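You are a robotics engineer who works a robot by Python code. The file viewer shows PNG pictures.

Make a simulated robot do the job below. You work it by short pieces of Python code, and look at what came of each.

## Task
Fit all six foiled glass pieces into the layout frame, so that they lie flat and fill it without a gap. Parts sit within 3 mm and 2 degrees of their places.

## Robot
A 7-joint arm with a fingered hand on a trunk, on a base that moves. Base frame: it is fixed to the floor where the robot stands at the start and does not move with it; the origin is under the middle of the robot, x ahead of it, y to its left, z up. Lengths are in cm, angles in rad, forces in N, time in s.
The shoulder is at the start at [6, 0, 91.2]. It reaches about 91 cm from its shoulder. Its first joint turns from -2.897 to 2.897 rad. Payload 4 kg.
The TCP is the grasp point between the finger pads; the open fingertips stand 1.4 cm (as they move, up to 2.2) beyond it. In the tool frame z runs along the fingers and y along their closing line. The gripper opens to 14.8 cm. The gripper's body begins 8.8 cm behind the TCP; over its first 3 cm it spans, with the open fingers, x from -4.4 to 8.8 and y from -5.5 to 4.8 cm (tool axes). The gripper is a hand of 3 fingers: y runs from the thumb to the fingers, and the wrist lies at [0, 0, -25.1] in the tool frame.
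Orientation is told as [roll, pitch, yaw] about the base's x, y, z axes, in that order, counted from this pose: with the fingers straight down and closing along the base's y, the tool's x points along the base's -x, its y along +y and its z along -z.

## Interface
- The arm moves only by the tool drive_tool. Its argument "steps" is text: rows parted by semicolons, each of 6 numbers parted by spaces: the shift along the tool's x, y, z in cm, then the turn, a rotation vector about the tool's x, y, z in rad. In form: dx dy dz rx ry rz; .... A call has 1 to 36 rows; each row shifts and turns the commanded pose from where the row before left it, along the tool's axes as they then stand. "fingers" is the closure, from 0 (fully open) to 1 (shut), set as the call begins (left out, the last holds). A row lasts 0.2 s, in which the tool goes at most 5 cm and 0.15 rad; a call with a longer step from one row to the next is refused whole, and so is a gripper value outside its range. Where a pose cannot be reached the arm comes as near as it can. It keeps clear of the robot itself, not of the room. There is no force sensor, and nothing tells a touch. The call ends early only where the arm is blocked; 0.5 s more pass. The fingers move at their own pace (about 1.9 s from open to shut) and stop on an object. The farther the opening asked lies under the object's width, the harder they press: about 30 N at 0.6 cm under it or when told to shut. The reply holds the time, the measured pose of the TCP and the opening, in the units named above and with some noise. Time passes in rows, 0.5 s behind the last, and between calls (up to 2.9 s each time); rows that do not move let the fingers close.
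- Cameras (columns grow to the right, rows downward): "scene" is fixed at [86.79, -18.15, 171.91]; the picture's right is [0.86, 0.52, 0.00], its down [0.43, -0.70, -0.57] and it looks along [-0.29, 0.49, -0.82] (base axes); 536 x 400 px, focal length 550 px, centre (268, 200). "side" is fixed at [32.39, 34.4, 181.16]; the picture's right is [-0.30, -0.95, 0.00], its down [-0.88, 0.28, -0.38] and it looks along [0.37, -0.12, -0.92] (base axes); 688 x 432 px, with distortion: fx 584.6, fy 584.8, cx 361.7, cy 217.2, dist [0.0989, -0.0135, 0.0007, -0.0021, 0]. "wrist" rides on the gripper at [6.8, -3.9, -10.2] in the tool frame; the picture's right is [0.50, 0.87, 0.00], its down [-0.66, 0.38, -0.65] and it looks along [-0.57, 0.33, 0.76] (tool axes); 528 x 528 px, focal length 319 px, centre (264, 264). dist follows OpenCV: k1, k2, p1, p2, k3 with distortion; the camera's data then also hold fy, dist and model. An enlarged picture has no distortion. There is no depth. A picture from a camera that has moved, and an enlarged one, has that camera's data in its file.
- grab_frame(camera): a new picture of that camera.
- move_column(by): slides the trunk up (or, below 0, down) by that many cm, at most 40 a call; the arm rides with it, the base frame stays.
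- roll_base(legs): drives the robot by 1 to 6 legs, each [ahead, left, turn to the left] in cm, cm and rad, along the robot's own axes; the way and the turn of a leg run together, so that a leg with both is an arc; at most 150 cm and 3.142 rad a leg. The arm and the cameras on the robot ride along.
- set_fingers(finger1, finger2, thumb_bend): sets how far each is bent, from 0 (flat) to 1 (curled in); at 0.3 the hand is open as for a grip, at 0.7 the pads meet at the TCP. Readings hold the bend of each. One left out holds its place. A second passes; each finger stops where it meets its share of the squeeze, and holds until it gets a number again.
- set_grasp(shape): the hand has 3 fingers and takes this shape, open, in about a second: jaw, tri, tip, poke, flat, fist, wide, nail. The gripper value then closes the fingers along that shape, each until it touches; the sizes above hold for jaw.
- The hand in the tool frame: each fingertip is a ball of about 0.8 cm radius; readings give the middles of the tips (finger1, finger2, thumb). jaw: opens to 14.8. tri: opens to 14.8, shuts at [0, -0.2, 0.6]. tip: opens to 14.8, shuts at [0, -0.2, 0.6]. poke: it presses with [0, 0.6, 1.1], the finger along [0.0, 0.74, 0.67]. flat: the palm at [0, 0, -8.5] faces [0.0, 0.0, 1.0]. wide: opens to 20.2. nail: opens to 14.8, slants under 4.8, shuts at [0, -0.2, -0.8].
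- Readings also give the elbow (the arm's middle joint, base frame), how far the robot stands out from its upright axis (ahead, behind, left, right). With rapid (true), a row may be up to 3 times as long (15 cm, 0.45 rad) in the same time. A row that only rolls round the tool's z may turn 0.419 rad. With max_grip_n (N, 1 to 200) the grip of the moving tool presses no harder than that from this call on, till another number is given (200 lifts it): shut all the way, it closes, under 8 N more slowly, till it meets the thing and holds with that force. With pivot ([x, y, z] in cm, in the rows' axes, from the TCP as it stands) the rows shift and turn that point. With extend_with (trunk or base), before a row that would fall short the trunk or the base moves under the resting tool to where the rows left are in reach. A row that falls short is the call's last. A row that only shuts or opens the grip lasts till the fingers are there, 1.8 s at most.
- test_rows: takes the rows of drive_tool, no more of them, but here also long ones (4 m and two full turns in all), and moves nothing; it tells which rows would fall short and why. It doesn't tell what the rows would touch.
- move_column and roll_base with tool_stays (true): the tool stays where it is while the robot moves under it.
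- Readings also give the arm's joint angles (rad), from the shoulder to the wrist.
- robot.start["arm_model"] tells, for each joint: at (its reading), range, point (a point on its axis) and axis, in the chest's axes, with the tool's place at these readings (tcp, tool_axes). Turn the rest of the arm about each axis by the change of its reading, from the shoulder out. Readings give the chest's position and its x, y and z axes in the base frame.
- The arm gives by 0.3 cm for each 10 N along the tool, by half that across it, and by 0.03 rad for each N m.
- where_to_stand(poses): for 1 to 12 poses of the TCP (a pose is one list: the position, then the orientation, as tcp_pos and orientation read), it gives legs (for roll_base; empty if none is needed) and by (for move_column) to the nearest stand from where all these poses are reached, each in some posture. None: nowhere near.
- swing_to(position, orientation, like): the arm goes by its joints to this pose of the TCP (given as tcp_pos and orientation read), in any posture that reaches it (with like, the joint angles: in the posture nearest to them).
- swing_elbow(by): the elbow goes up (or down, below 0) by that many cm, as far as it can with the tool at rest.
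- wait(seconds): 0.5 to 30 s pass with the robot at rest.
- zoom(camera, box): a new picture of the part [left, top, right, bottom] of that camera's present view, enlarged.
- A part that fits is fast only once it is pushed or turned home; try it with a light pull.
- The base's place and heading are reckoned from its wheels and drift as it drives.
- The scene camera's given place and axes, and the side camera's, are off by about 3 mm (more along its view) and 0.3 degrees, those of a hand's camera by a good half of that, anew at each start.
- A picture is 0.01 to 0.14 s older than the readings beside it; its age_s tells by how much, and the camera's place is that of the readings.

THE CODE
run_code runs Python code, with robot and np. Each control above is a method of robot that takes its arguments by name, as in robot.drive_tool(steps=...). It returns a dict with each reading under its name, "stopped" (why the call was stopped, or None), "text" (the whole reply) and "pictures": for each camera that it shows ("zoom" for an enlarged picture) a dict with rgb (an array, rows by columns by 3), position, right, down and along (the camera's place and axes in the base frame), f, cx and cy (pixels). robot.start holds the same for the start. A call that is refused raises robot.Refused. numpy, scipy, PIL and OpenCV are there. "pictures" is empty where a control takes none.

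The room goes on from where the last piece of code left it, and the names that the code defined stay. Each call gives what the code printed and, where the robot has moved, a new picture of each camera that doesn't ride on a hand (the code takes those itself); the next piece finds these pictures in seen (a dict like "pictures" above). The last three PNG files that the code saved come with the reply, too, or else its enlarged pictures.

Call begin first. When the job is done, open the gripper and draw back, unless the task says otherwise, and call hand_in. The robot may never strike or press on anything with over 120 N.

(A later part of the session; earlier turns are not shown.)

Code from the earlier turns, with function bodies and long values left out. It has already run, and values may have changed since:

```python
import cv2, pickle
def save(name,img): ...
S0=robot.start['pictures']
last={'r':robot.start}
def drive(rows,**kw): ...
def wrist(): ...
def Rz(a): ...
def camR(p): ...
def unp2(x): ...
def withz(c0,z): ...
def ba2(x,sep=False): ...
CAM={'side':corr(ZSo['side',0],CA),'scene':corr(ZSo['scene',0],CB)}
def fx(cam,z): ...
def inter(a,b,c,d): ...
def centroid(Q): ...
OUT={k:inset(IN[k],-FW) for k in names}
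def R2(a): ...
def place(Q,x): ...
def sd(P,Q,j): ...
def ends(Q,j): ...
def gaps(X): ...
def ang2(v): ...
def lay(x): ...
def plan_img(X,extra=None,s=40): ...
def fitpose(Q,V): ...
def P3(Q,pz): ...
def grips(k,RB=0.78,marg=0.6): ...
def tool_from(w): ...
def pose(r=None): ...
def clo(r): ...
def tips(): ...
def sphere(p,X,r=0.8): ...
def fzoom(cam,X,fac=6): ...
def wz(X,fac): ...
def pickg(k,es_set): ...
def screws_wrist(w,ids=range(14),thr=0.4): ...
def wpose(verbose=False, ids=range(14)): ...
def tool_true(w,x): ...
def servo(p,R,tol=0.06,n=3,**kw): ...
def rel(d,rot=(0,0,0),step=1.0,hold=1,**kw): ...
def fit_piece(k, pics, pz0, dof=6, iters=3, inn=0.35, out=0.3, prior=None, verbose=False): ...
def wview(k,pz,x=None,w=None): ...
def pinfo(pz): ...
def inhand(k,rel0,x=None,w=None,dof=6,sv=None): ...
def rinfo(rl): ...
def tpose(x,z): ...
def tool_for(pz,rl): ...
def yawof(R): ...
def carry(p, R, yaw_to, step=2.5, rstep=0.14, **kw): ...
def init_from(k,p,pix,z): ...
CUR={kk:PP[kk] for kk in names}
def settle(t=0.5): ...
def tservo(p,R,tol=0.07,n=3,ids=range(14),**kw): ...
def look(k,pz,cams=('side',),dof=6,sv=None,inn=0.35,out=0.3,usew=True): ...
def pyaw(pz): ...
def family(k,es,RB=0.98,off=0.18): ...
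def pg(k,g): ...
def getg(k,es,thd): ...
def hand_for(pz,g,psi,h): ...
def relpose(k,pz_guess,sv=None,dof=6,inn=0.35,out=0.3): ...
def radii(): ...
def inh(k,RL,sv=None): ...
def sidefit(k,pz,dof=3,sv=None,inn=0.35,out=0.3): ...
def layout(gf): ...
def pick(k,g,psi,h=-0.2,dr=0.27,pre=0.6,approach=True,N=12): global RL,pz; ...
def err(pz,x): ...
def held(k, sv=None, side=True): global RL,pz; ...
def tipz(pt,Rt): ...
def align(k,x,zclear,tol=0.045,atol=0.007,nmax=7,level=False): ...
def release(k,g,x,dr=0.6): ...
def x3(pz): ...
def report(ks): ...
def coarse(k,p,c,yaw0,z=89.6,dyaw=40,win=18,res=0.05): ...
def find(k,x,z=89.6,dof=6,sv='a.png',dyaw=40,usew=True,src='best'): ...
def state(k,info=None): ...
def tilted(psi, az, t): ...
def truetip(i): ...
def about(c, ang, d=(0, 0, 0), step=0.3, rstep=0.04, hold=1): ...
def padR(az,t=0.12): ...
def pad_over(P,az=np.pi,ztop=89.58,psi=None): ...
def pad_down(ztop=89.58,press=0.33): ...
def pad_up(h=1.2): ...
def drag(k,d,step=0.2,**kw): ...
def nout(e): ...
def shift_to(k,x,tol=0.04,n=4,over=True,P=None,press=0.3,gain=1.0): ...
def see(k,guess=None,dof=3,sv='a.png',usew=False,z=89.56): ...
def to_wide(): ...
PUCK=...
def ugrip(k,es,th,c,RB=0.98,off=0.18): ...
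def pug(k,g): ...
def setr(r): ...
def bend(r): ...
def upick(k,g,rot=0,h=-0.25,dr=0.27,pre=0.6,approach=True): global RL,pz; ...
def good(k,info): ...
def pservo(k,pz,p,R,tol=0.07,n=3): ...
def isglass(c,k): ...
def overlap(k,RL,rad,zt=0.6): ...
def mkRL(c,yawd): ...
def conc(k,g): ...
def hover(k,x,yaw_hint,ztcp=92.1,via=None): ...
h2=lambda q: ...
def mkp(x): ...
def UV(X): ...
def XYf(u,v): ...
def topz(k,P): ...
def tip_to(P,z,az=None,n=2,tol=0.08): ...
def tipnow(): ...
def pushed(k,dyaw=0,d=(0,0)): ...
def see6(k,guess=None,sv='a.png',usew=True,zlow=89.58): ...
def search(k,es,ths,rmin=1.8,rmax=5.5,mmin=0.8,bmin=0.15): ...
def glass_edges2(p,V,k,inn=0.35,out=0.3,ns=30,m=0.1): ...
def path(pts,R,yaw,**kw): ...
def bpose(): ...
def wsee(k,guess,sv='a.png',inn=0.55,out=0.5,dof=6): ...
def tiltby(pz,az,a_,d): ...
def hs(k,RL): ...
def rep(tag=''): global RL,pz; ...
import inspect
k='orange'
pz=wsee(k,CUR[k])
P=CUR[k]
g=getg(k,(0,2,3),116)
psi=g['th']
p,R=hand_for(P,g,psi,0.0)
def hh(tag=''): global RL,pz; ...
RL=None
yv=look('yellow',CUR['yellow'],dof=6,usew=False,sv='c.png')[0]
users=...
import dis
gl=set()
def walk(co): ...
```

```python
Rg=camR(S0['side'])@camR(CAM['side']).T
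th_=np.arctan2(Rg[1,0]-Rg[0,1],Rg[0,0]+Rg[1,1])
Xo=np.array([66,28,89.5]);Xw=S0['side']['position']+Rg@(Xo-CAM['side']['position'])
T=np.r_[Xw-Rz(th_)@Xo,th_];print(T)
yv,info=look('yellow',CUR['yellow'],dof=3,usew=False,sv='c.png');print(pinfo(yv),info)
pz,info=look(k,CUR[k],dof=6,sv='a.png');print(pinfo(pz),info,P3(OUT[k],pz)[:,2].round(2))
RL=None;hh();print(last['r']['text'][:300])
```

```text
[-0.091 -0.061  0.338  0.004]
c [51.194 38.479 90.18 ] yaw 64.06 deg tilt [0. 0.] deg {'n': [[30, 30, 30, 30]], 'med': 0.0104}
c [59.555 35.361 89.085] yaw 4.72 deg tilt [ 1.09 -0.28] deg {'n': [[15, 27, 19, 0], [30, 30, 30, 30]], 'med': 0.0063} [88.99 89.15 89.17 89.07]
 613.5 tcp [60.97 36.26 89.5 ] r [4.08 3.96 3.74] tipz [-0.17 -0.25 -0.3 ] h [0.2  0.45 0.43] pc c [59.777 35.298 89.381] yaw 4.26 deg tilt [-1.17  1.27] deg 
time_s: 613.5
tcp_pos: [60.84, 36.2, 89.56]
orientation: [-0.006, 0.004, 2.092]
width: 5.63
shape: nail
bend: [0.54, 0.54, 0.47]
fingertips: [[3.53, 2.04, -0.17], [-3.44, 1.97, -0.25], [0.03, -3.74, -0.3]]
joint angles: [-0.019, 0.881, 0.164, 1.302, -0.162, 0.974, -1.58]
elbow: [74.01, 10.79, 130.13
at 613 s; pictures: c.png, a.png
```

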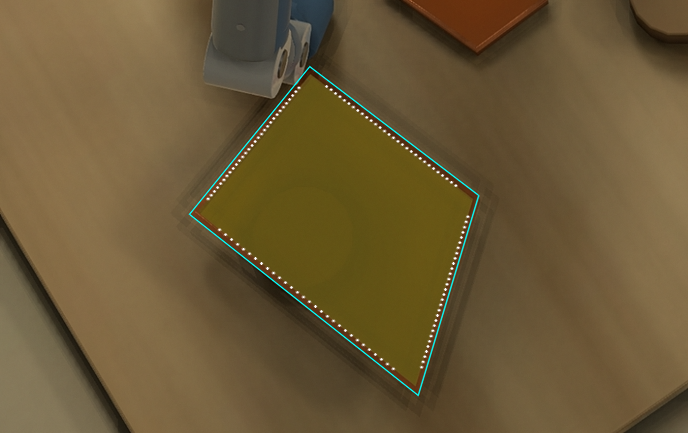

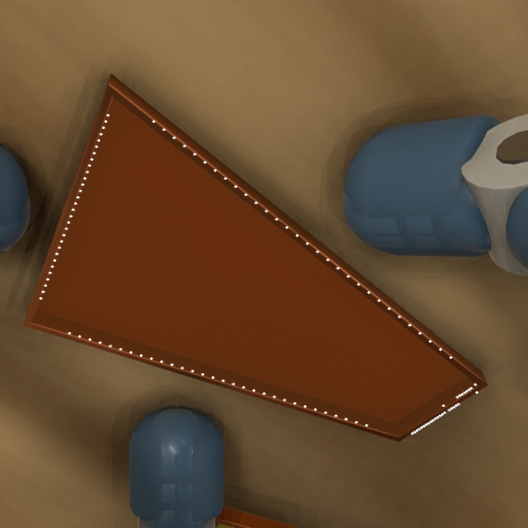

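```python
def hh(tag='',sv='a.png'):
    global RL,pz
    pz,info=look(k,pz,dof=6,sv=sv);p0,R_=pose()
    f=np.array(last['r']['fingertips']);Tw=f@R_.T+p0;Tp=(Tw-pz[1])@pz[0]
    Q=OUT[k];d=np.roll(Q,-1,0)-Q;d=d/np.linalg.norm(d,axis=1)[:,None];N=np.c_[-d[:,1],d[:,0]]
    ds=[round(float((Tp[i,:2]-Q[e])@N[e]),2) for i,e in enumerate(g['es'])]
    print(tag,last['r']['time_s'],'tcp',p0.round(2),'r',np.hypot(f[:,0],f[:,1]).round(2),'tipz',f[:,2],'zw',Tw[:,2].round(2),'h',Tp[:,2].round(2),'d',ds,'\n    pc',pinfo(pz),P3(OUT[k],pz)[:,2].round(2),info['med'])
pz=CUR[k];hh()
rel([0,0,-0.12],step=0.06,hold=2,fingers=0.63,max_grip_n=8);hh('0.63','b.png')
rel([0,0,-0.2],step=0.1,hold=2,fingers=0.66);hh('0.66')
save('c.png',wrist()['rgb'])
```

```text
613.5 tcp [60.97 36.26 89.5 ] r [4.08 3.96 3.74] tipz [-0.17 -0.25 -0.3 ] zw [89.67 89.72 89.84] h [0.63 0.58 0.83] d [1.59, 1.54, 1.42] 
    pc c [59.554 35.361 89.086] yaw 4.72 deg tilt [ 1.1  -0.23] deg [88.99 89.15 89.17 89.07] 0.0059
0.63 615.1 tcp [60.69 36.22 89.24] r [3.57 3.59 3.56] tipz [-0.4  -0.38 -0.31] zw [89.64 89.59 89.58] h [0.39 0.34 0.42] d [1.06, 1.34, 0.96] 
    pc c [59.599 35.366 89.244] yaw 4.12 deg tilt [0.8  0.52] deg [89.17 89.33 89.32 89.18] 0.0048
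0.66 616.6 tcp [60.78 36.2  89.14] r [3.36 3.33 3.29] tipz [-0.59 -0.69 -0.74] zw [89.73 89.8  89.9 ] h [0.55 0.52 0.83] d [0.93, 1.07, 0.71] 
    pc c [59.625 35.384 89.218] yaw 4.28 deg tilt [1.99 0.09] deg [89.04 89.37 89.39 89.15] 0.0088
at 617 s; pictures: scene, side, b.png, a.png, c.png
```

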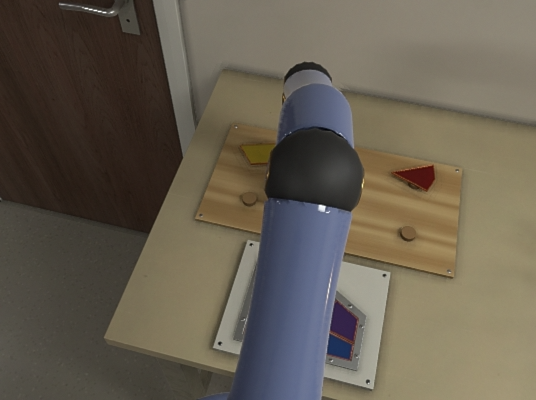

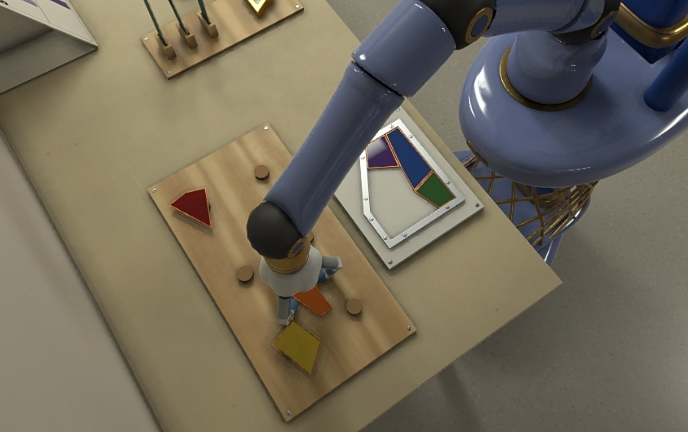

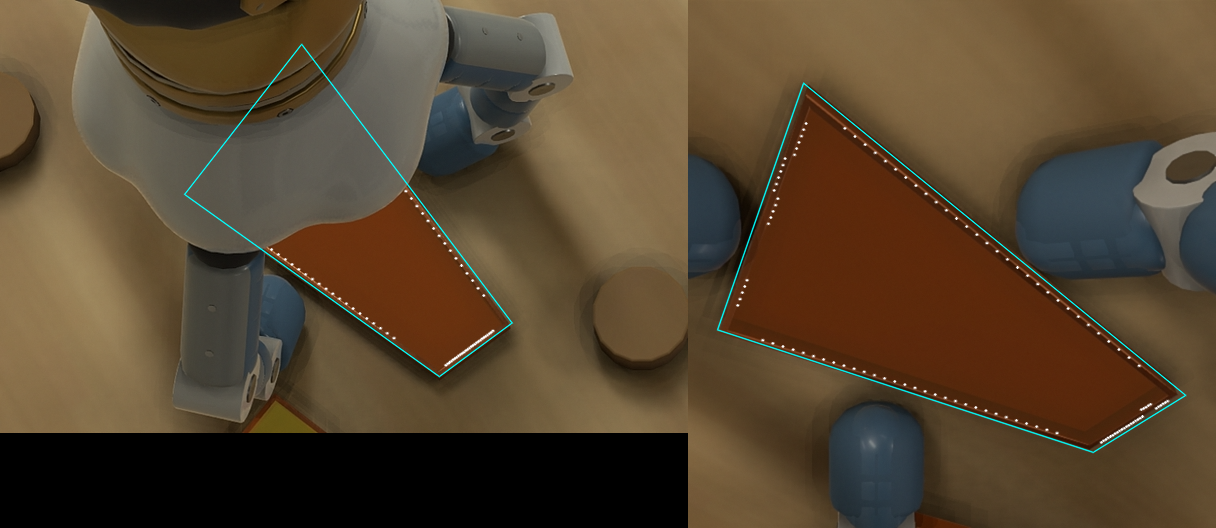

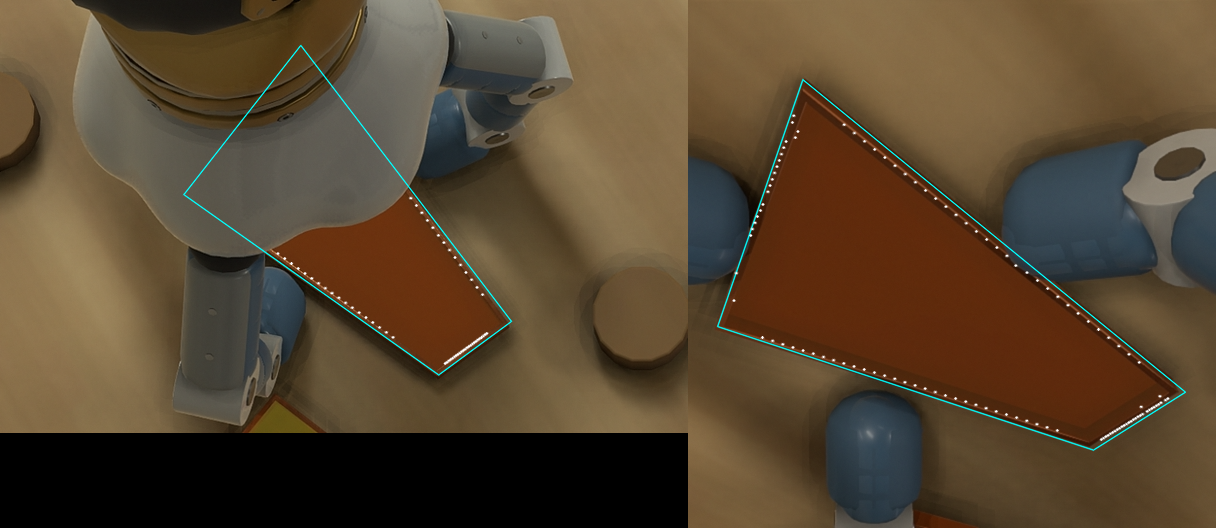

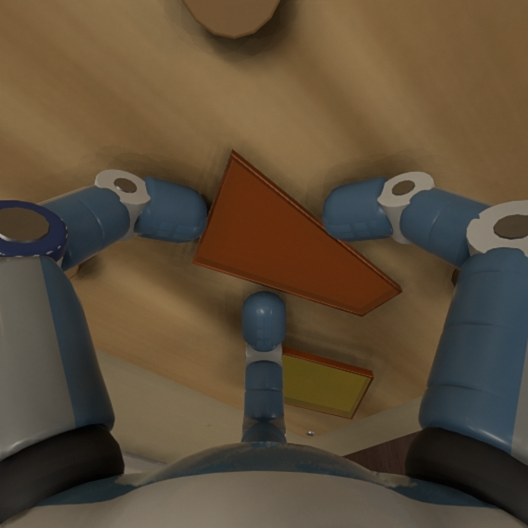

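```python
rel([0,0,-0.22],step=0.11,hold=1);hh('down','b.png')
drive([[0]*6]*5,fingers=1.0,max_grip_n=5);hh('shut')
print(last['r']['text'][:200])
save('c.png',wrist()['rgb'])
```

```text
down 617.3 tcp [60.75 36.31 89.05] r [3.31 3.25 3.23] tipz [-0.69 -0.68 -0.59] zw [89.74 89.71 89.66] h [0.36 0.42 0.33] d [0.78, 1.1, 0.7] 
    pc c [59.642 35.394 89.334] yaw 3.80 deg tilt [-0.5   0.82] deg [89.38 89.35 89.31 89.3 ] 0.005
shut 618.5 tcp [60.77 36.25 88.99] r [2.8  2.85 3.06] tipz [-0.79 -0.74 -0.71] zw [89.78 89.7  89.72] h [0.49 0.42 0.5 ] d [0.41, 0.61, 0.61] 
    pc c [59.532 35.393 89.285] yaw 4.11 deg tilt [0.59 0.5 ] deg [89.23 89.36 89.35 89.23] 0.0028
time_s: 618.5
tcp_pos: [60.74, 36.24, 88.91]
orientation: [-0.008, 0.005, 2.092]
width: 4.1
shape: nail
bend: [0.63, 0.63, 0.51]
fingertips: [[2.49, 1.28, -0.79], [-2.5, 1.36, -0.74], [-0.11, -3.06, -
at 619 s; pictures: scene, side, b.png, a.png, c.png
```

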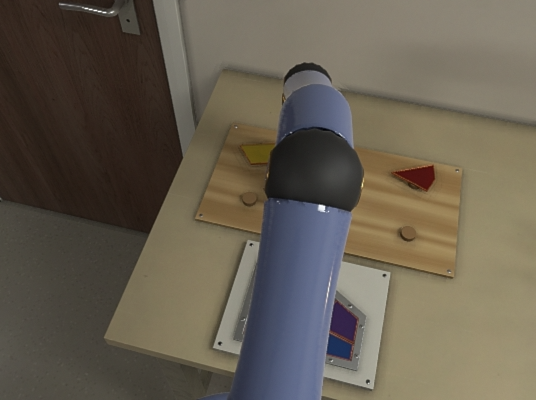

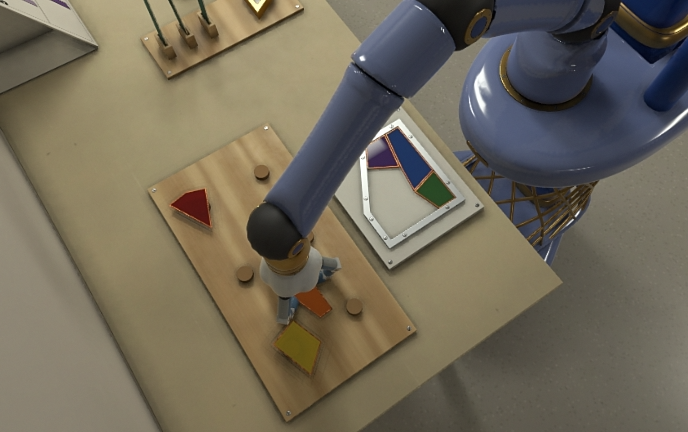

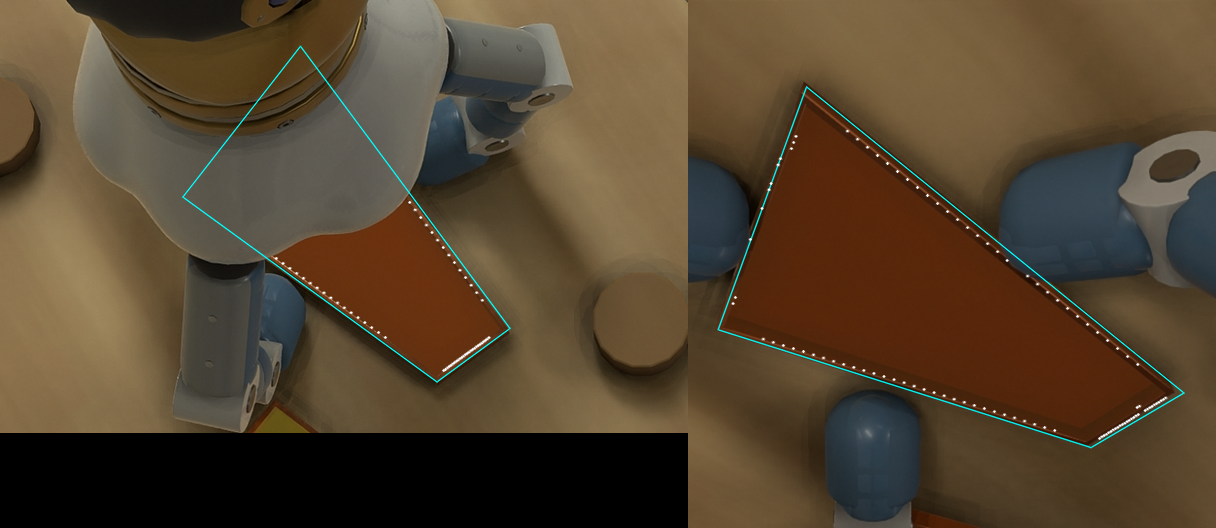

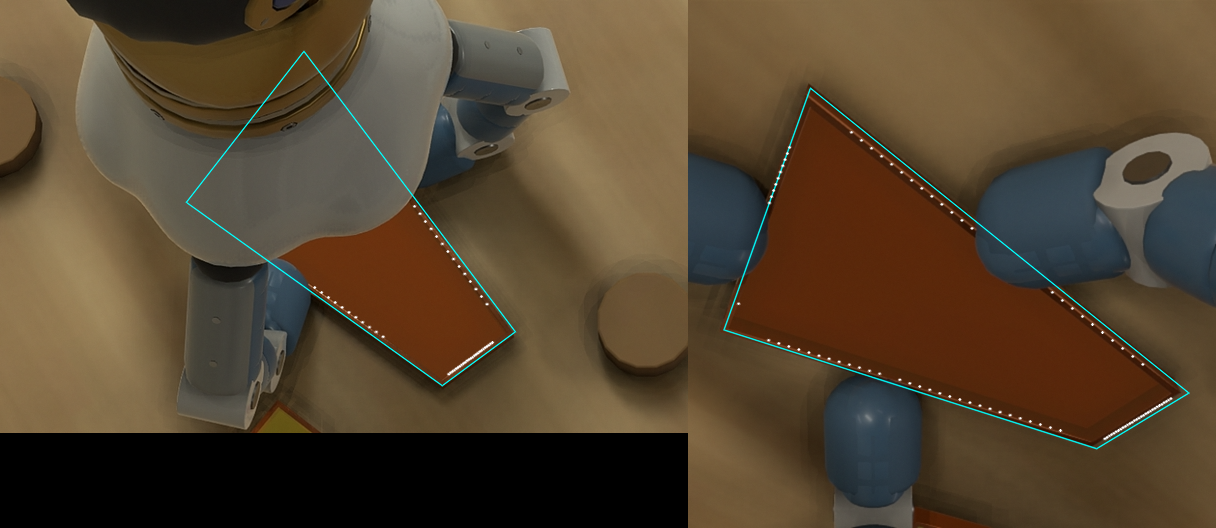

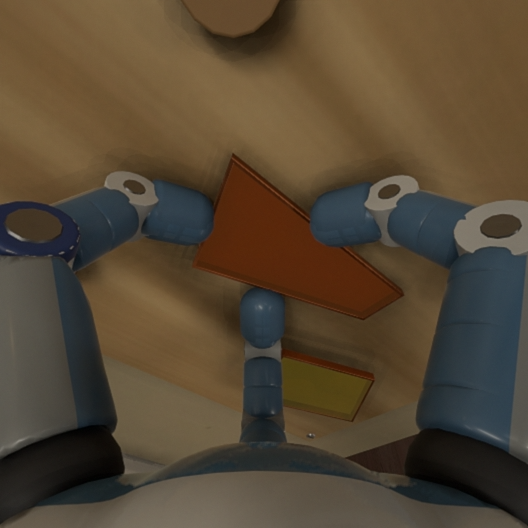

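```python
rel([0,0,0.6],step=0.3,hold=0);pz=(pz[0],pz[1]+[0,0,0.3]);hh('lift','b.png');hh('again','b.png')
settle(2.0);hh('2 s later')
save('c.png',wrist()['rgb'])
```

```text
lift 619.3 tcp [60.79 36.25 89.47] r [2.8  2.85 3.06] tipz [-0.79 -0.74 -0.71] zw [90.26 90.18 90.2 ] h [0.47 0.43 0.72] d [0.44, 0.6, 0.56] 
    pc c [59.555 35.409 89.78 ] yaw 4.15 deg tilt [3.07 2.31] deg [89.51 90.14 90.1  89.52] 0.004
again 619.3 tcp [60.79 36.25 89.47] r [2.8  2.85 3.06] tipz [-0.79 -0.74 -0.71] zw [90.26 90.18 90.2 ] h [0.47 0.43 0.72] d [0.44, 0.6, 0.56] 
    pc c [59.555 35.409 89.781] yaw 4.15 deg tilt [3.06 2.28] deg [89.52 90.14 90.09 89.52] 0.0039
2 s later 621.3 tcp [60.78 36.25 89.46] r [2.8  2.85 3.06] tipz [-0.79 -0.74 -0.71] zw [90.25 90.17 90.19] h [0.48 0.43 0.69] d [0.44, 0.59, 0.56] 
    pc c [59.551 35.417 89.766] yaw 4.20 deg tilt [2.67 2.06] deg [89.53 90.08 90.04 89.53] 0.0046
at 621 s; pictures: scene, side, b.png, a.png, c.png
```

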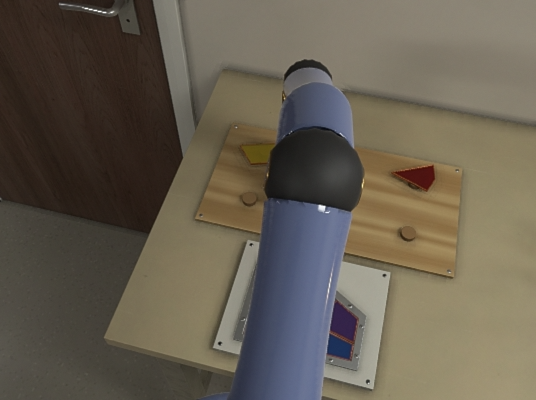

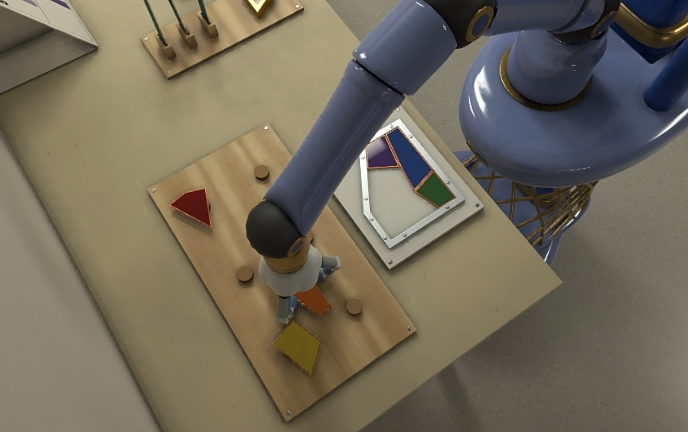

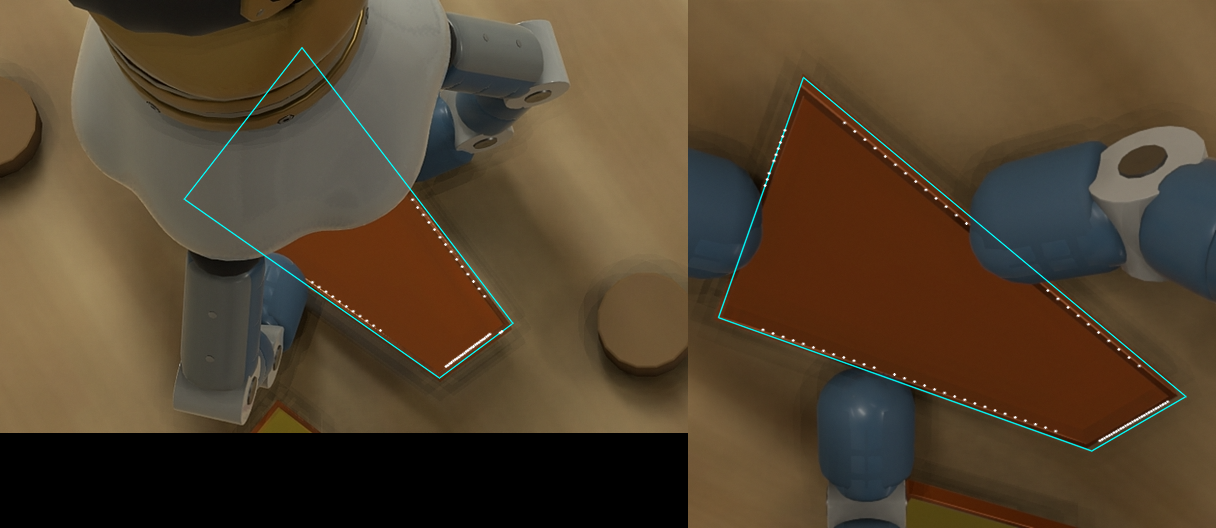

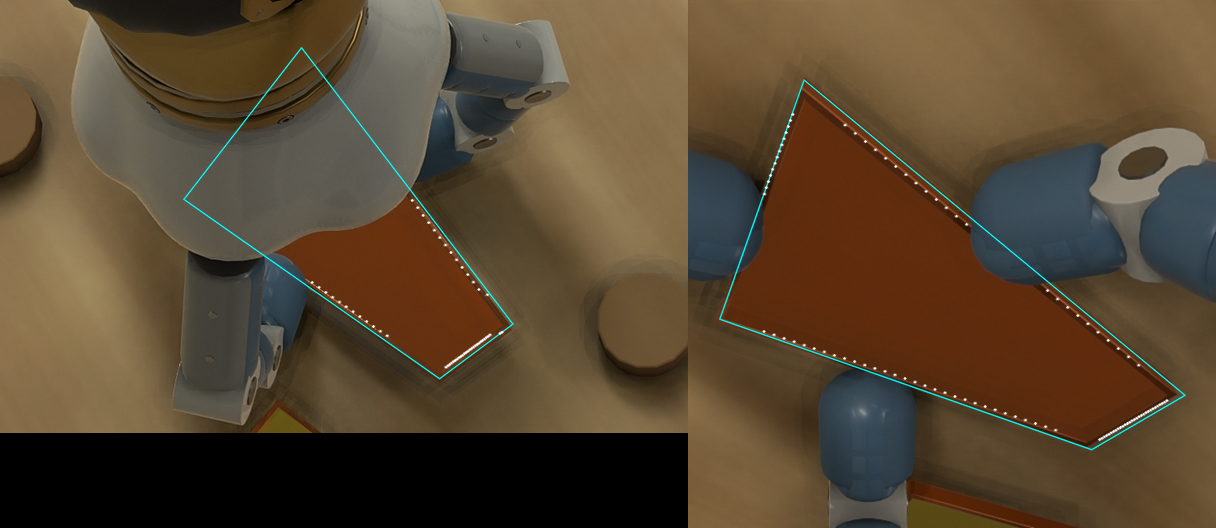

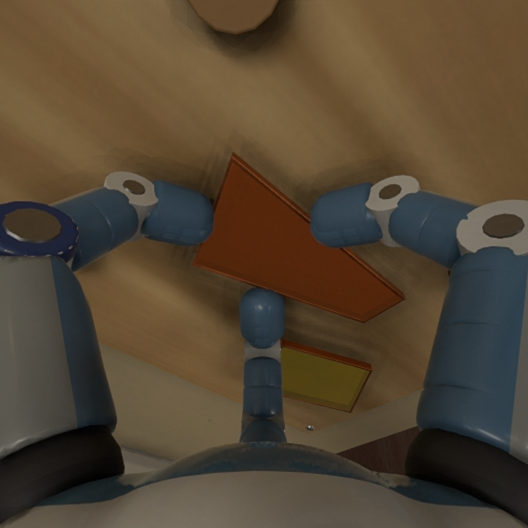

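```python
settle(6.0);hh('8 s later')
sp=seen['side']
def undist(uv):
    K=np.array([[584.6,0,361.7],[0,584.8,217.2],[0,0,1]]);q=cv2.undistortPoints(np.array([[uv]],float),K,np.array([0.0989,-0.0135,0.0007,-0.0021,0]))[0,0]
    return q
def sideXY(uv,z):
    q=undist(uv);c_=CAM['side'];d=c_['along']+q[0]*c_['right']+q[1]*c_['down'];return c_['position']+d*(z-c_['position'][2])/d[2]
for uv in [(262,172),(354,307),(245,273),(311,237)]: print(uv,sideXY(uv,89.77).round(2))
for uv in [(149,188),(268,124),(417,331),(288,421)]: print('board',sideXY(uv,88.76).round(1))
for uv in [(308,158),(390,268),(484,209)]: print('plate',sideXY(uv,89.16).round(1))
```

```text
8 s later 627.3 tcp [60.78 36.25 89.46] r [2.88 2.84 3.02] tipz [-0.75 -0.75 -0.75] zw [90.21 90.18 90.23] h [0.52 0.42 0.78] d [0.45, 0.62, 0.49] 
    pc c [59.567 35.421 89.728] yaw 3.06 deg tilt [3.5  1.05] deg [89.42 90.05 90.05 89.53] 0.0061
(262, 172) [82.09 36.78 89.77]
(354, 307) [54.42 28.68 89.77]
(245, 273) [65.14 43.76 89.77]
(311, 237) [67.88 31.97 89.77]
board [85.4 55.9 88.8]
board [91.8 33.4 88.8]
board [48.  20.3 88.8]
board [41.5 42.9 88.8]
plate [82.7 28.4 89.2]
plate [59.  21.1 89.2]
plate [64.1  2.5 89.2]
at 627 s; pictures: scene, side, a.png
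```

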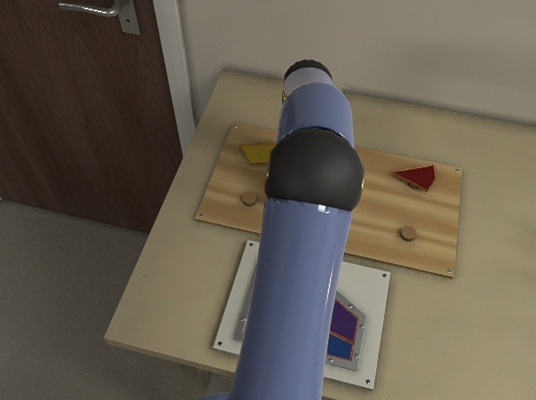

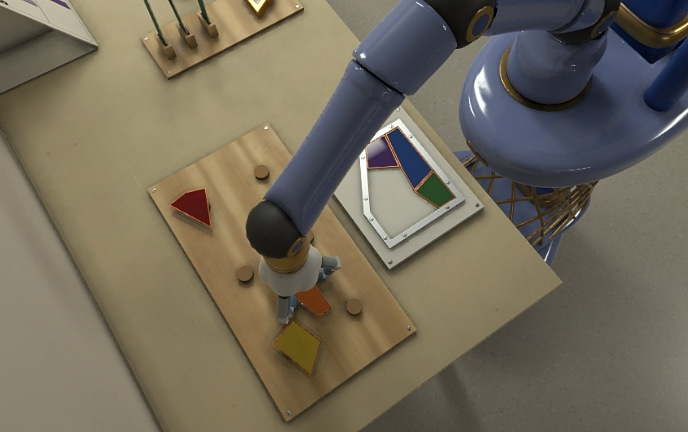

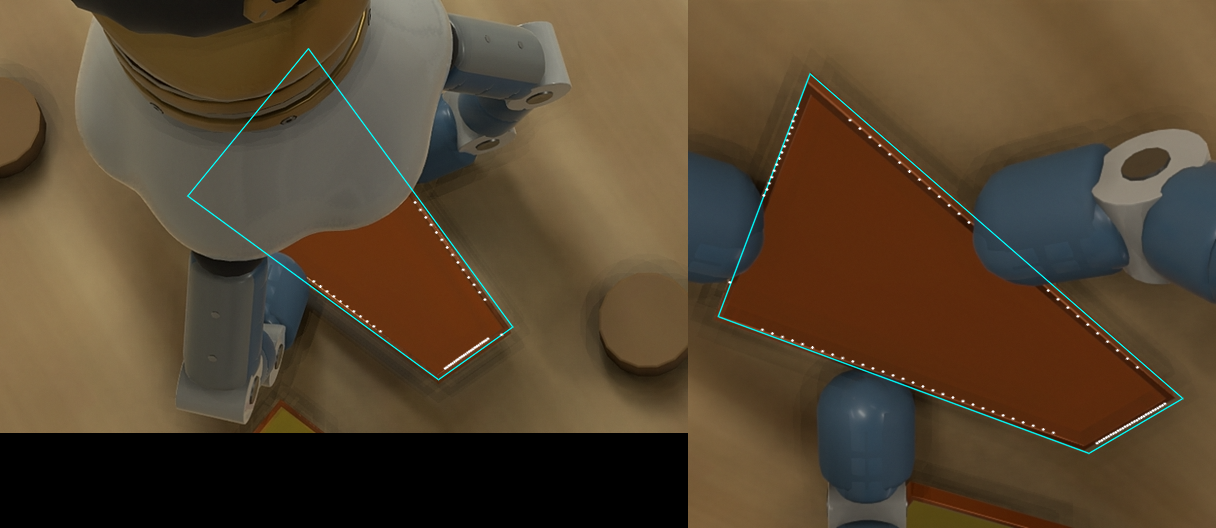

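```python
rel([0,0,-0.15],step=0.15,hold=0);hh('before','b.png');x0=x3(pz)
drive([[0]*6]*4,fingers=0.66);pz=(Rz(pyaw(pz)),np.r_[pz[1][:2],89.2]);hh('opened')
print('shift',(x3(pz)-x0)[:2].round(2),np.degrees(x3(pz)-x0)[2].round(2))
rel([0,0,0.5],step=0.25,hold=0,fingers=0.62);hh('up')
rel([0,0,7.5],step=1.5)
CUR[k]=(Rz(pyaw(pz)),np.r_[pz[1][:2],89.16]);pz=wsee(k,CUR[k],sv='c.png')
for k_,es,ths in (('yellow',(0,1,3),(160,170,180,-170,-160)),('yellow',(1,2,3),(105,115,121,130,140)),('yellow',(0,2,3),(140,150,160,170)),('red',(0,1,2),(100,106,112,118,124)),('red',(0,1,3),(90,100,110))):
    for th_ in ths:
        g_=getg(k_,es,th_);print(k_,es,th_,g_['c'].round(2),g_['r'].round(2),'mis',g_['mis'].round(),'mg',g_['mg'].round(2),'bary',g_['bary'].round(2),np.round(conc(k_,g_)[0],2),np.round(conc(k_,g_)[1],2))
```

```text
before 627.9 tcp [61.01 36.38 89.22] r [2.88 2.84 3.02] tipz [-0.75 -0.75 -0.75] zw [89.97 89.95 90.  ] h [0.14 0.35 0.3 ] d [0.33, 0.69, 0.66] 
    pc c [59.753 35.401 89.72 ] yaw 1.90 deg tilt [-1.24  2.41] deg [89.85 89.77 89.66 89.6 ] 0.007
opened 629.5 tcp [61.01 36.38 89.24] r [3.34 3.29 3.32] tipz [-0.62 -0.76 -0.6 ] zw [89.86 89.97 89.87] h [0.42 0.87 0.44] d [0.79, 1.08, 0.94] 
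    pc c [59.791 35.399 89.284] yaw 2.28 deg tilt [-3.21  1.93] deg [89.58 89.16 89.04 89.27] 0.0065
shift [ 0.04 -0.  ] 0.38
up 630.2 tcp [60.83 36.26 89.79] r [3.65 3.64 3.56] tipz [-0.31 -0.31 -0.42] zw [90.1  90.07 90.24] h [1.19 0.89 1.29] d [1.06, 1.47, 0.94] 
    pc c [59.777 35.401 89.021] yaw 3.38 deg tilt [ 2.15 -1.66] deg [88.82 89.08 89.17 89.06] 0.0088
orange c [59.764 35.319 89.422] yaw 2.89 deg tilt [-0.76 -0.01] deg {'n': [[27, 0, 30, 30]], 'med': 0.0005} z [89.49 89.37 89.36 89.45] to puck [-5.24 -6.73] tool [60.88 36.21 97.48]
yellow (0, 1, 3) 160 [-0.12 -0.95] 4.03 mis [-21. -52.   9.] mg [ 0.09 -0.64  3.6 ] bary [0.25 0.23 0.52] [-0.01  1.    1.  ] 2.66
yellow (0, 1, 3) 170 [ 0.07 -0.63] 3.81 mis [-11. -42.  19.] mg [1.21 0.01 3.28] bary [0.3  0.25 0.45] [-0.01  1.    1.  ] 1.37
yellow (0, 1, 3) 180 [ 0.24 -0.32] 3.74 mis [ -1. -32.  29.] mg [2.25 0.62 2.69] bary [0.32 0.3  0.37] [-0.01  1.    1.  ] 0.18
yellow (0, 1, 3) -170 [ 0.41 -0.02] 3.78 mis [  9. -22.  39.] mg [1.51 1.23 2.1 ] bary [0.32 0.38 0.31] [-0.01  1.    1.  ] -1.01
yellow (0, 1, 3) -160 [0.59 0.29] 3.95 mis [ 19. -12.  49.] mg [0.42 1.86 1.48] bary [0.28 0.45 0.27] [-0.01  1.    1.  ] -2.26
yellow (1, 2, 3) 105 [-0.72  0.91] 3.89 mis [ 13. -38. -46.] mg [2.19 0.35 1.44] bary [0.46 0.16 0.38] [1.   0.01 1.  ] 2.02
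yellow (1, 2, 3) 115 [-0.53  0.4 ] 3.75 mis [ 23. -28. -36.] mg [2.37 1.5  1.64] bary [0.4  0.26 0.34] [1.   0.01 1.  ] 0.78
yellow (1, 2, 3) 121 [-0.41  0.11] 3.72 mis [ 29. -22. -30.] mg [1.78 2.16 1.75] bary [0.35 0.31 0.34] [1.   0.01 1.  ] 0.07
yellow (1, 2, 3) 130 [-0.24 -0.33] 3.77 mis [ 38. -13. -21.] mg [0.88 2.03 1.93] bary [0.25 0.37 0.38] [1.   0.01 1.  ] -1.0
yellow (1, 2, 3) 140 [-0.04 -0.85] 3.94 mis [ 48.  -3. -11.] mg [-0.16  0.87  2.13] bary [0.14 0.4  0.46] [1.   0.01 1.  ] -2.26
yellow (0, 2, 3) 140 [ 0.25 -1.42] 4.3 mis [-41.  -3. -11.] mg [-1.57  0.36  1.53] bary [0.05 0.44 0.51] [0.93 1.   0.37] 3.28
yellow (0, 2, 3) 150 [ 0.05 -1.18] 4.1 mis [-31.   7.  -1.] mg [-0.72 -0.18  2.6 ] bary [0.11 0.34 0.55] [0.93 1.   0.37] 1.56
yellow (0, 2, 3) 160 [-0.14 -0.96] 4.04 mis [-21.  17.   9.] mg [ 0.07 -0.69  3.61] bary [0.2  0.24 0.55] [0.93 1.   0.37] -0.07
yellow (0, 2, 3) 170 [-0.32 -0.73] 4.11 mis [-11.  27.  19.] mg [ 0.87 -1.21  2.89] bary [0.31 0.18 0.51] [0.93 1.   0.37] -1.7
red (0, 1, 2) 100 [0.72 0.04] 3.24 mis [-16.  -3. -16.] mg [ 3.03  2.97 -0.7 ] bary [0.4  0.44 0.16] [1.   0.9  0.77] 1.84
red (0, 1, 2) 106 [0.67 0.07] 3.19 mis [-10.   3. -10.] mg [ 2.72  3.34 -0.29] bary [0.38 0.45 0.17] [1.   0.9  0.77] 0.89
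red (0, 1, 2) 112 [0.63 0.1 ] 3.17 mis [-4.  9. -4.] mg [2.41 3.7  0.1 ] bary [0.37 0.45 0.18] [1.   0.9  0.77] -0.05
red (0, 1, 2) 118 [0.58 0.13] 3.19 mis [ 2. 15.  2.] mg [2.11 4.06 0.5 ] bary [0.35 0.45 0.2 ] [1.   0.9  0.77] -0.99
red (0, 1, 2) 124 [0.54 0.15] 3.25 mis [ 8. 21.  8.] mg [1.79 4.09 0.9 ] bary [0.34 0.44 0.22] [1.   0.9  0.77] -1.95
red (0, 1, 3) 90 [ 0.39 -0.15] 3.24 mis [-26. -13.   5.] mg [3.6  2.76 0.91] bary [0.37 0.38 0.25] [0.67 1.   0.74] 1.59
red (0, 1, 3) 100 [ 0.56 -0.01] 3.17 mis [-16.  -3.  15.] mg [3.16 3.13 0.19] bary [0.4 0.4 0.2] [0.67 1.   0.74] 0.19
red (0, 1, 3) 110 [0.73 0.12] 3.21 mis [-6.  7. 25.] mg [ 2.43  3.5  -0.53] bary [0.41 0.44 0.15] [0.67 1.   0.74] -1.2
at 632 s; pictures: scene, side, b.png, a.png, c.png
```

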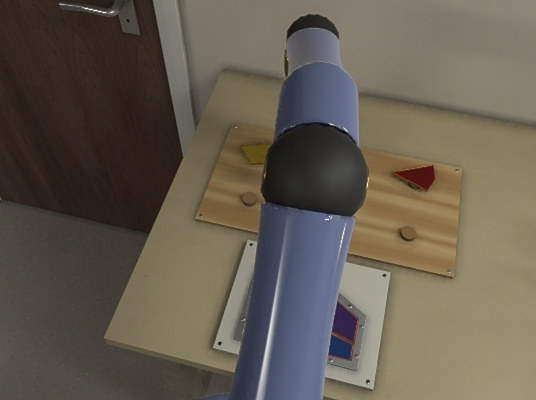

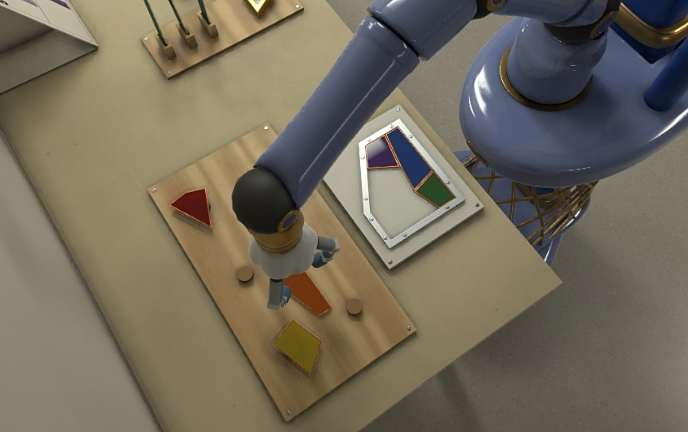

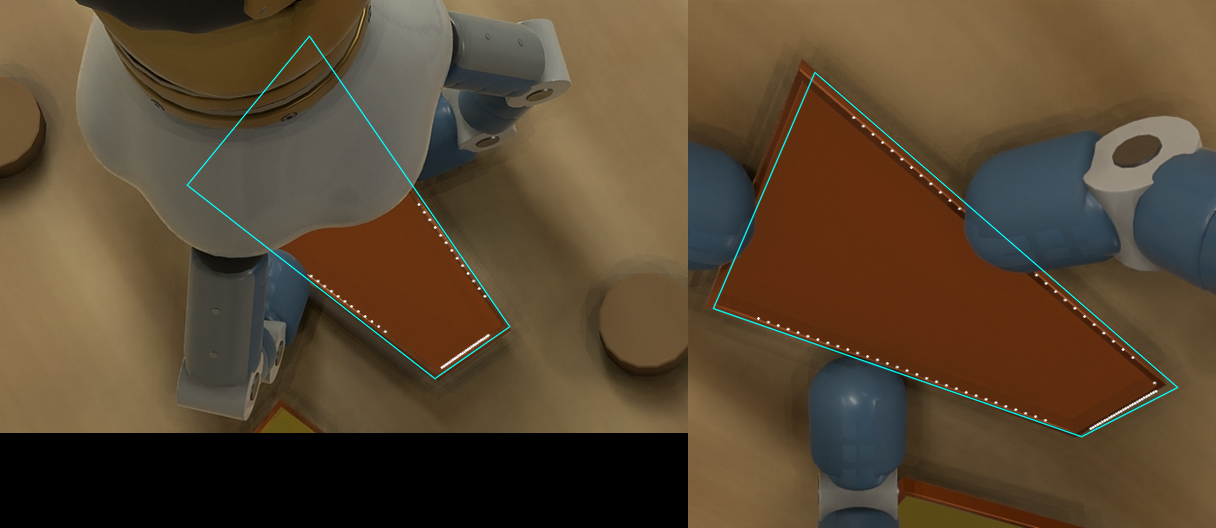

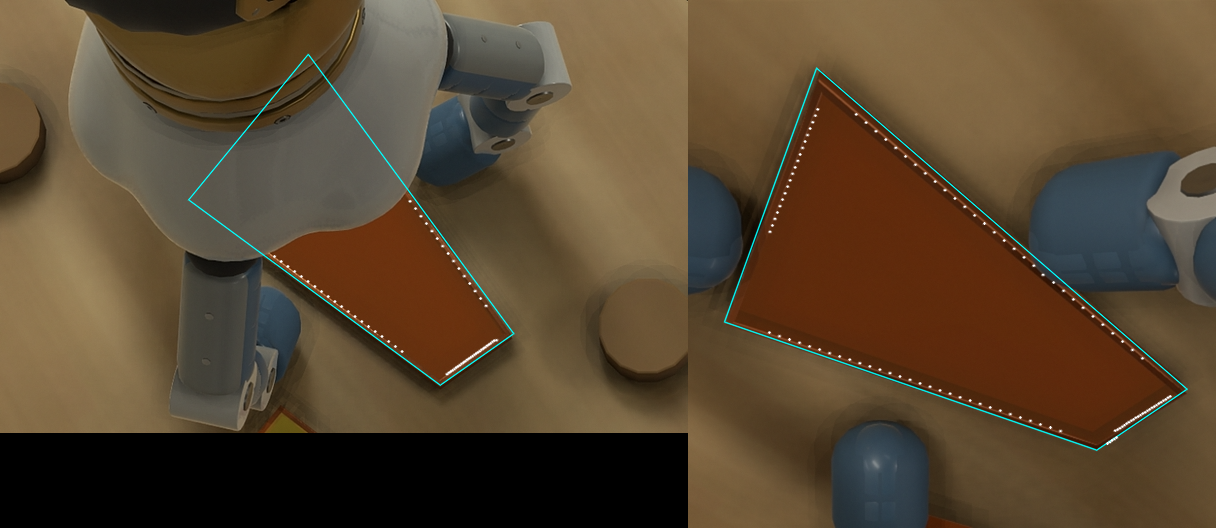

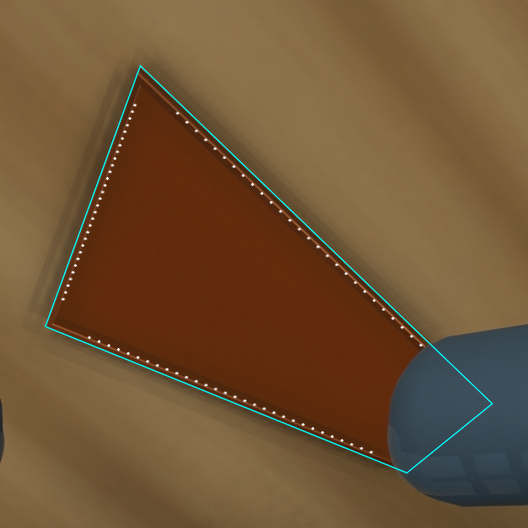

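```python
CUR['orange']=(Rz(np.radians(2.9)),np.array([59.72,35.38,89.16]))
k='yellow';g=dict(getg(k,(1,2,3),121));g['es']=[2,3,1];psi=g['th']-2*np.pi/3
P=CUR[k];p,R=hand_for(P,g,psi,0.0);print(p,psi+pyaw(P))
carry(np.r_[p[:2],97.5],R,psi+pyaw(P),fingers=0.53,max_grip_n=12)
carry(np.r_[p[:2],93.2],R,psi+pyaw(P),step=1.2)
pz=wsee(k,CUR[k],sv=None);CUR[k]=P=(Rz(pyaw(pz)),np.r_[pz[1][:2],90.17]);p,R=hand_for(P,g,psi,0.0)
print(pservo(k,P,np.r_[p[:2],92.2],R,n=3))
def hh(tag='',sv='a.png',side=False):
    global RL,pz
    p0,R_=pose()
    if side: pz,info=look(k,pz,dof=6,sv=sv);RL=(R_.T@pz[0],R_.T@(pz[1]-p0))
    else: RL,pz,info=relpose(k,pz,sv=sv,inn=0.45,out=0.4)
    f=np.array(last['r']['fingertips']);Tp=(f-RL[1])@RL[0]
    Q=OUT[k];d=np.roll(Q,-1,0)-Q;d=d/np.linalg.norm(d,axis=1)[:,None];N=np.c_[-d[:,1],d[:,0]]
    ds=[round(float((Tp[i,:2]-Q[e])@N[e]),2) for i,e in enumerate(g['es'])];ts=[round(float((Tp[i,:2]-Q[e])@d[e]),2) for i,e in enumerate(g['es'])]
    print(tag,last['r']['time_s'],'tcp',p0.round(2),'r',np.hypot(f[:,0],f[:,1]).round(2),'tipz',f[:,2],'h',Tp[:,2].round(2),'d',ds,'t',ts,'\n    pc',pinfo(pz),'|',rinfo(RL),'' if good(k,info) else info)
    return good(k,info)
hh()
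rel([0,0,-1.0],step=0.4);hh()
print(pservo(k,P,np.r_[p[:2],90.45],R,n=3));hh()
save('b.png',wrist()['rgb'])
```

```text
[50.865 38.185 90.78 ] 1.1331348912736743
yellow c [51.17  38.475 90.176] yaw 63.32 deg tilt [-1.57  0.58] deg {'n': [[30, 29, 30, 28]], 'med': 0.0038} z [90.18 90.29 90.2  90.05] to puck [0.03 1.2 ] tool [50.89 38.13 93.2 ]
(array([ 0.011, -0.003, -0.018]), {'n': [[30, 30, 30, 28]], 'med': 0.0049})
 636.9 tcp [50.87 38.17 92.1 ] r [4.33 4.34 4.23] tipz [0.52 0.5  0.45] h [1.64 1.64 1.52] d [1.4, 1.34, 1.32] t [3.1, 5.92, 1.61] 
    pc c [51.146 38.515 90.018] yaw 63.28 deg tilt [-1.36  0.4 ] deg | rel c [ 0.433 -0.108 -2.085] yaw -0.74 deg tilt [-0.22  1.62] deg 
 638.0 tcp [50.84 38.28 91.32] r [4.33 4.34 4.23] tipz [0.52 0.5  0.45] h [0.7  0.68 0.58] d [1.33, 1.35, 1.3] t [3.09, 5.99, 1.54] 
    pc c [51.042 38.579 90.185] yaw 63.40 deg tilt [-1.34  0.23] deg | rel c [ 0.363 -0.059 -1.137] yaw -0.75 deg tilt [-0.38  1.55] deg 
(array([-0.028, -0.026, -0.019]), {'n': [[30, 30, 30, 29]], 'med': 0.0055})
 638.8 tcp [50.79 38.21 90.53] r [4.33 4.34 4.23] tipz [0.52 0.5  0.45] h [-0.1  -0.13 -0.2 ] d [1.47, 1.38, 1.28] t [3.14, 5.83, 1.67] 
    pc c [51.11  38.585 90.185] yaw 63.52 deg tilt [-1.28  0.14] deg | rel c [ 0.479 -0.123 -0.34 ] yaw -0.98 deg tilt [-0.42  1.36] deg
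at 639 s; pictures: scene, side, a.png, b.png
```

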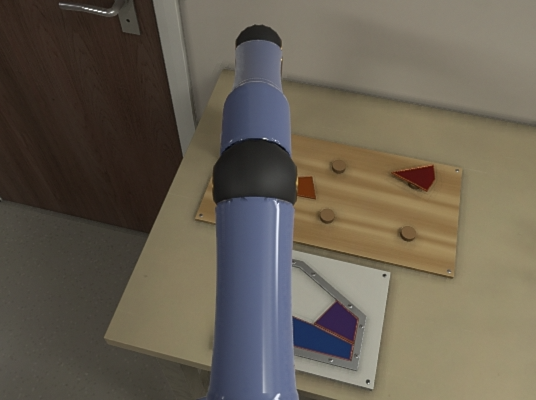

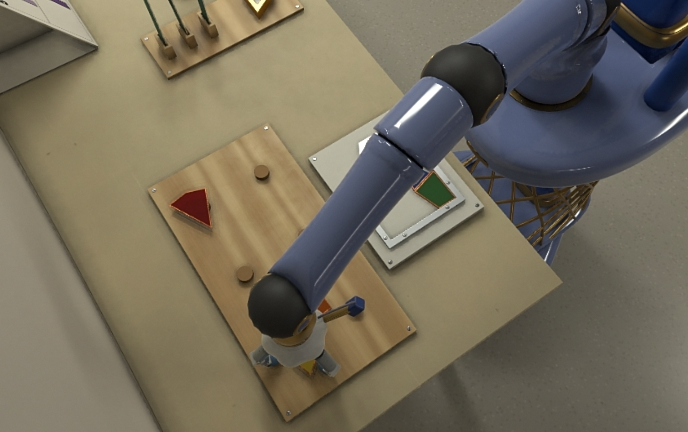

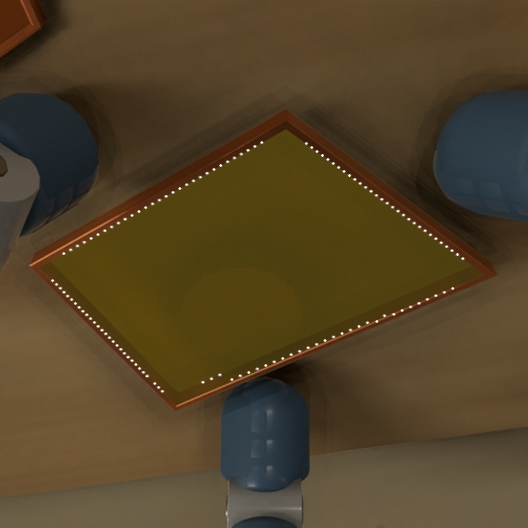

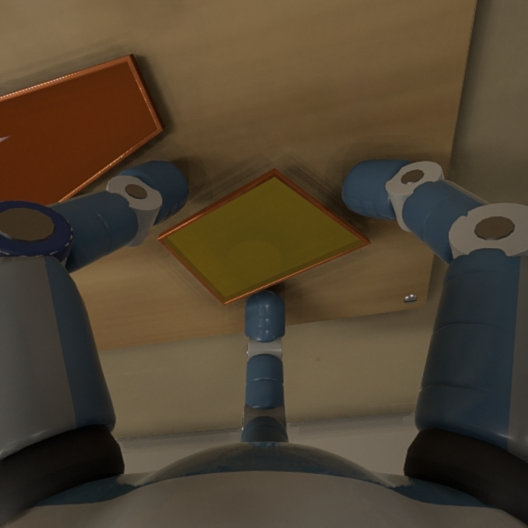

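```python
drive([[0]*6]*2,fingers=0.565);rel([0,0,-0.33],step=0.2);hh('cage')
d_=PUCK[k]-pz[1][:2];print(d_)
rel([0.05,0.75,0],step=0.15);pz=(pz[0],pz[1]+[0,0.4,0]);hh('push1','b.png')
rel([0.03,0.55,0],step=0.15);pz=(pz[0],pz[1]+[0,0.5,0]);hh('push2')
print(PUCK[k]-pz[1][:2])
```

```text
cage 640.9 tcp [50.83 38.19 90.32] r [3.21 3.33 3.51] tipz [0.21 0.2  0.27] h [-0.13 -0.11 -0.22] d [0.61, 0.68, 0.45] t [2.81, 4.93, 2.03] 
    pc c [51.395 38.59  90.243] yaw 59.91 deg tilt [-0.12  0.11] deg | rel c [ 0.601 -0.337 -0.074] yaw -4.65 deg tilt [0.18 0.38] deg 
[-0.19   1.086]
push1 642.4 tcp [50.81 38.9  90.34] r [3.21 3.23 3.51] tipz [0.21 0.25 0.27] h [-0.2  -0.19 -0.3 ] d [0.63, 0.59, 0.4] t [2.83, 4.94, 2.03] 
    pc c [51.406 39.269 90.32 ] yaw 59.45 deg tilt [-0.29  0.68] deg | rel c [ 0.594 -0.382 -0.016] yaw -5.04 deg tilt [0.5  0.69] deg 
push2 643.7 tcp [50.95 39.28 90.27] r [3.02 3.28 3.51] tipz [0.18 0.14 0.27] h [-0.2  -0.07 -0.32] d [0.53, 0.59, 0.4] t [2.74, 4.86, 2.04] 
    pc c [51.601 39.719 90.266] yaw 58.25 deg tilt [-0.24  1.11] deg | rel c [ 0.676 -0.398 -0.004] yaw -6.34 deg tilt [0.87 0.83] deg 
[-0.396 -0.042]
at 644 s; pictures: scene, side, b.png, a.png
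```

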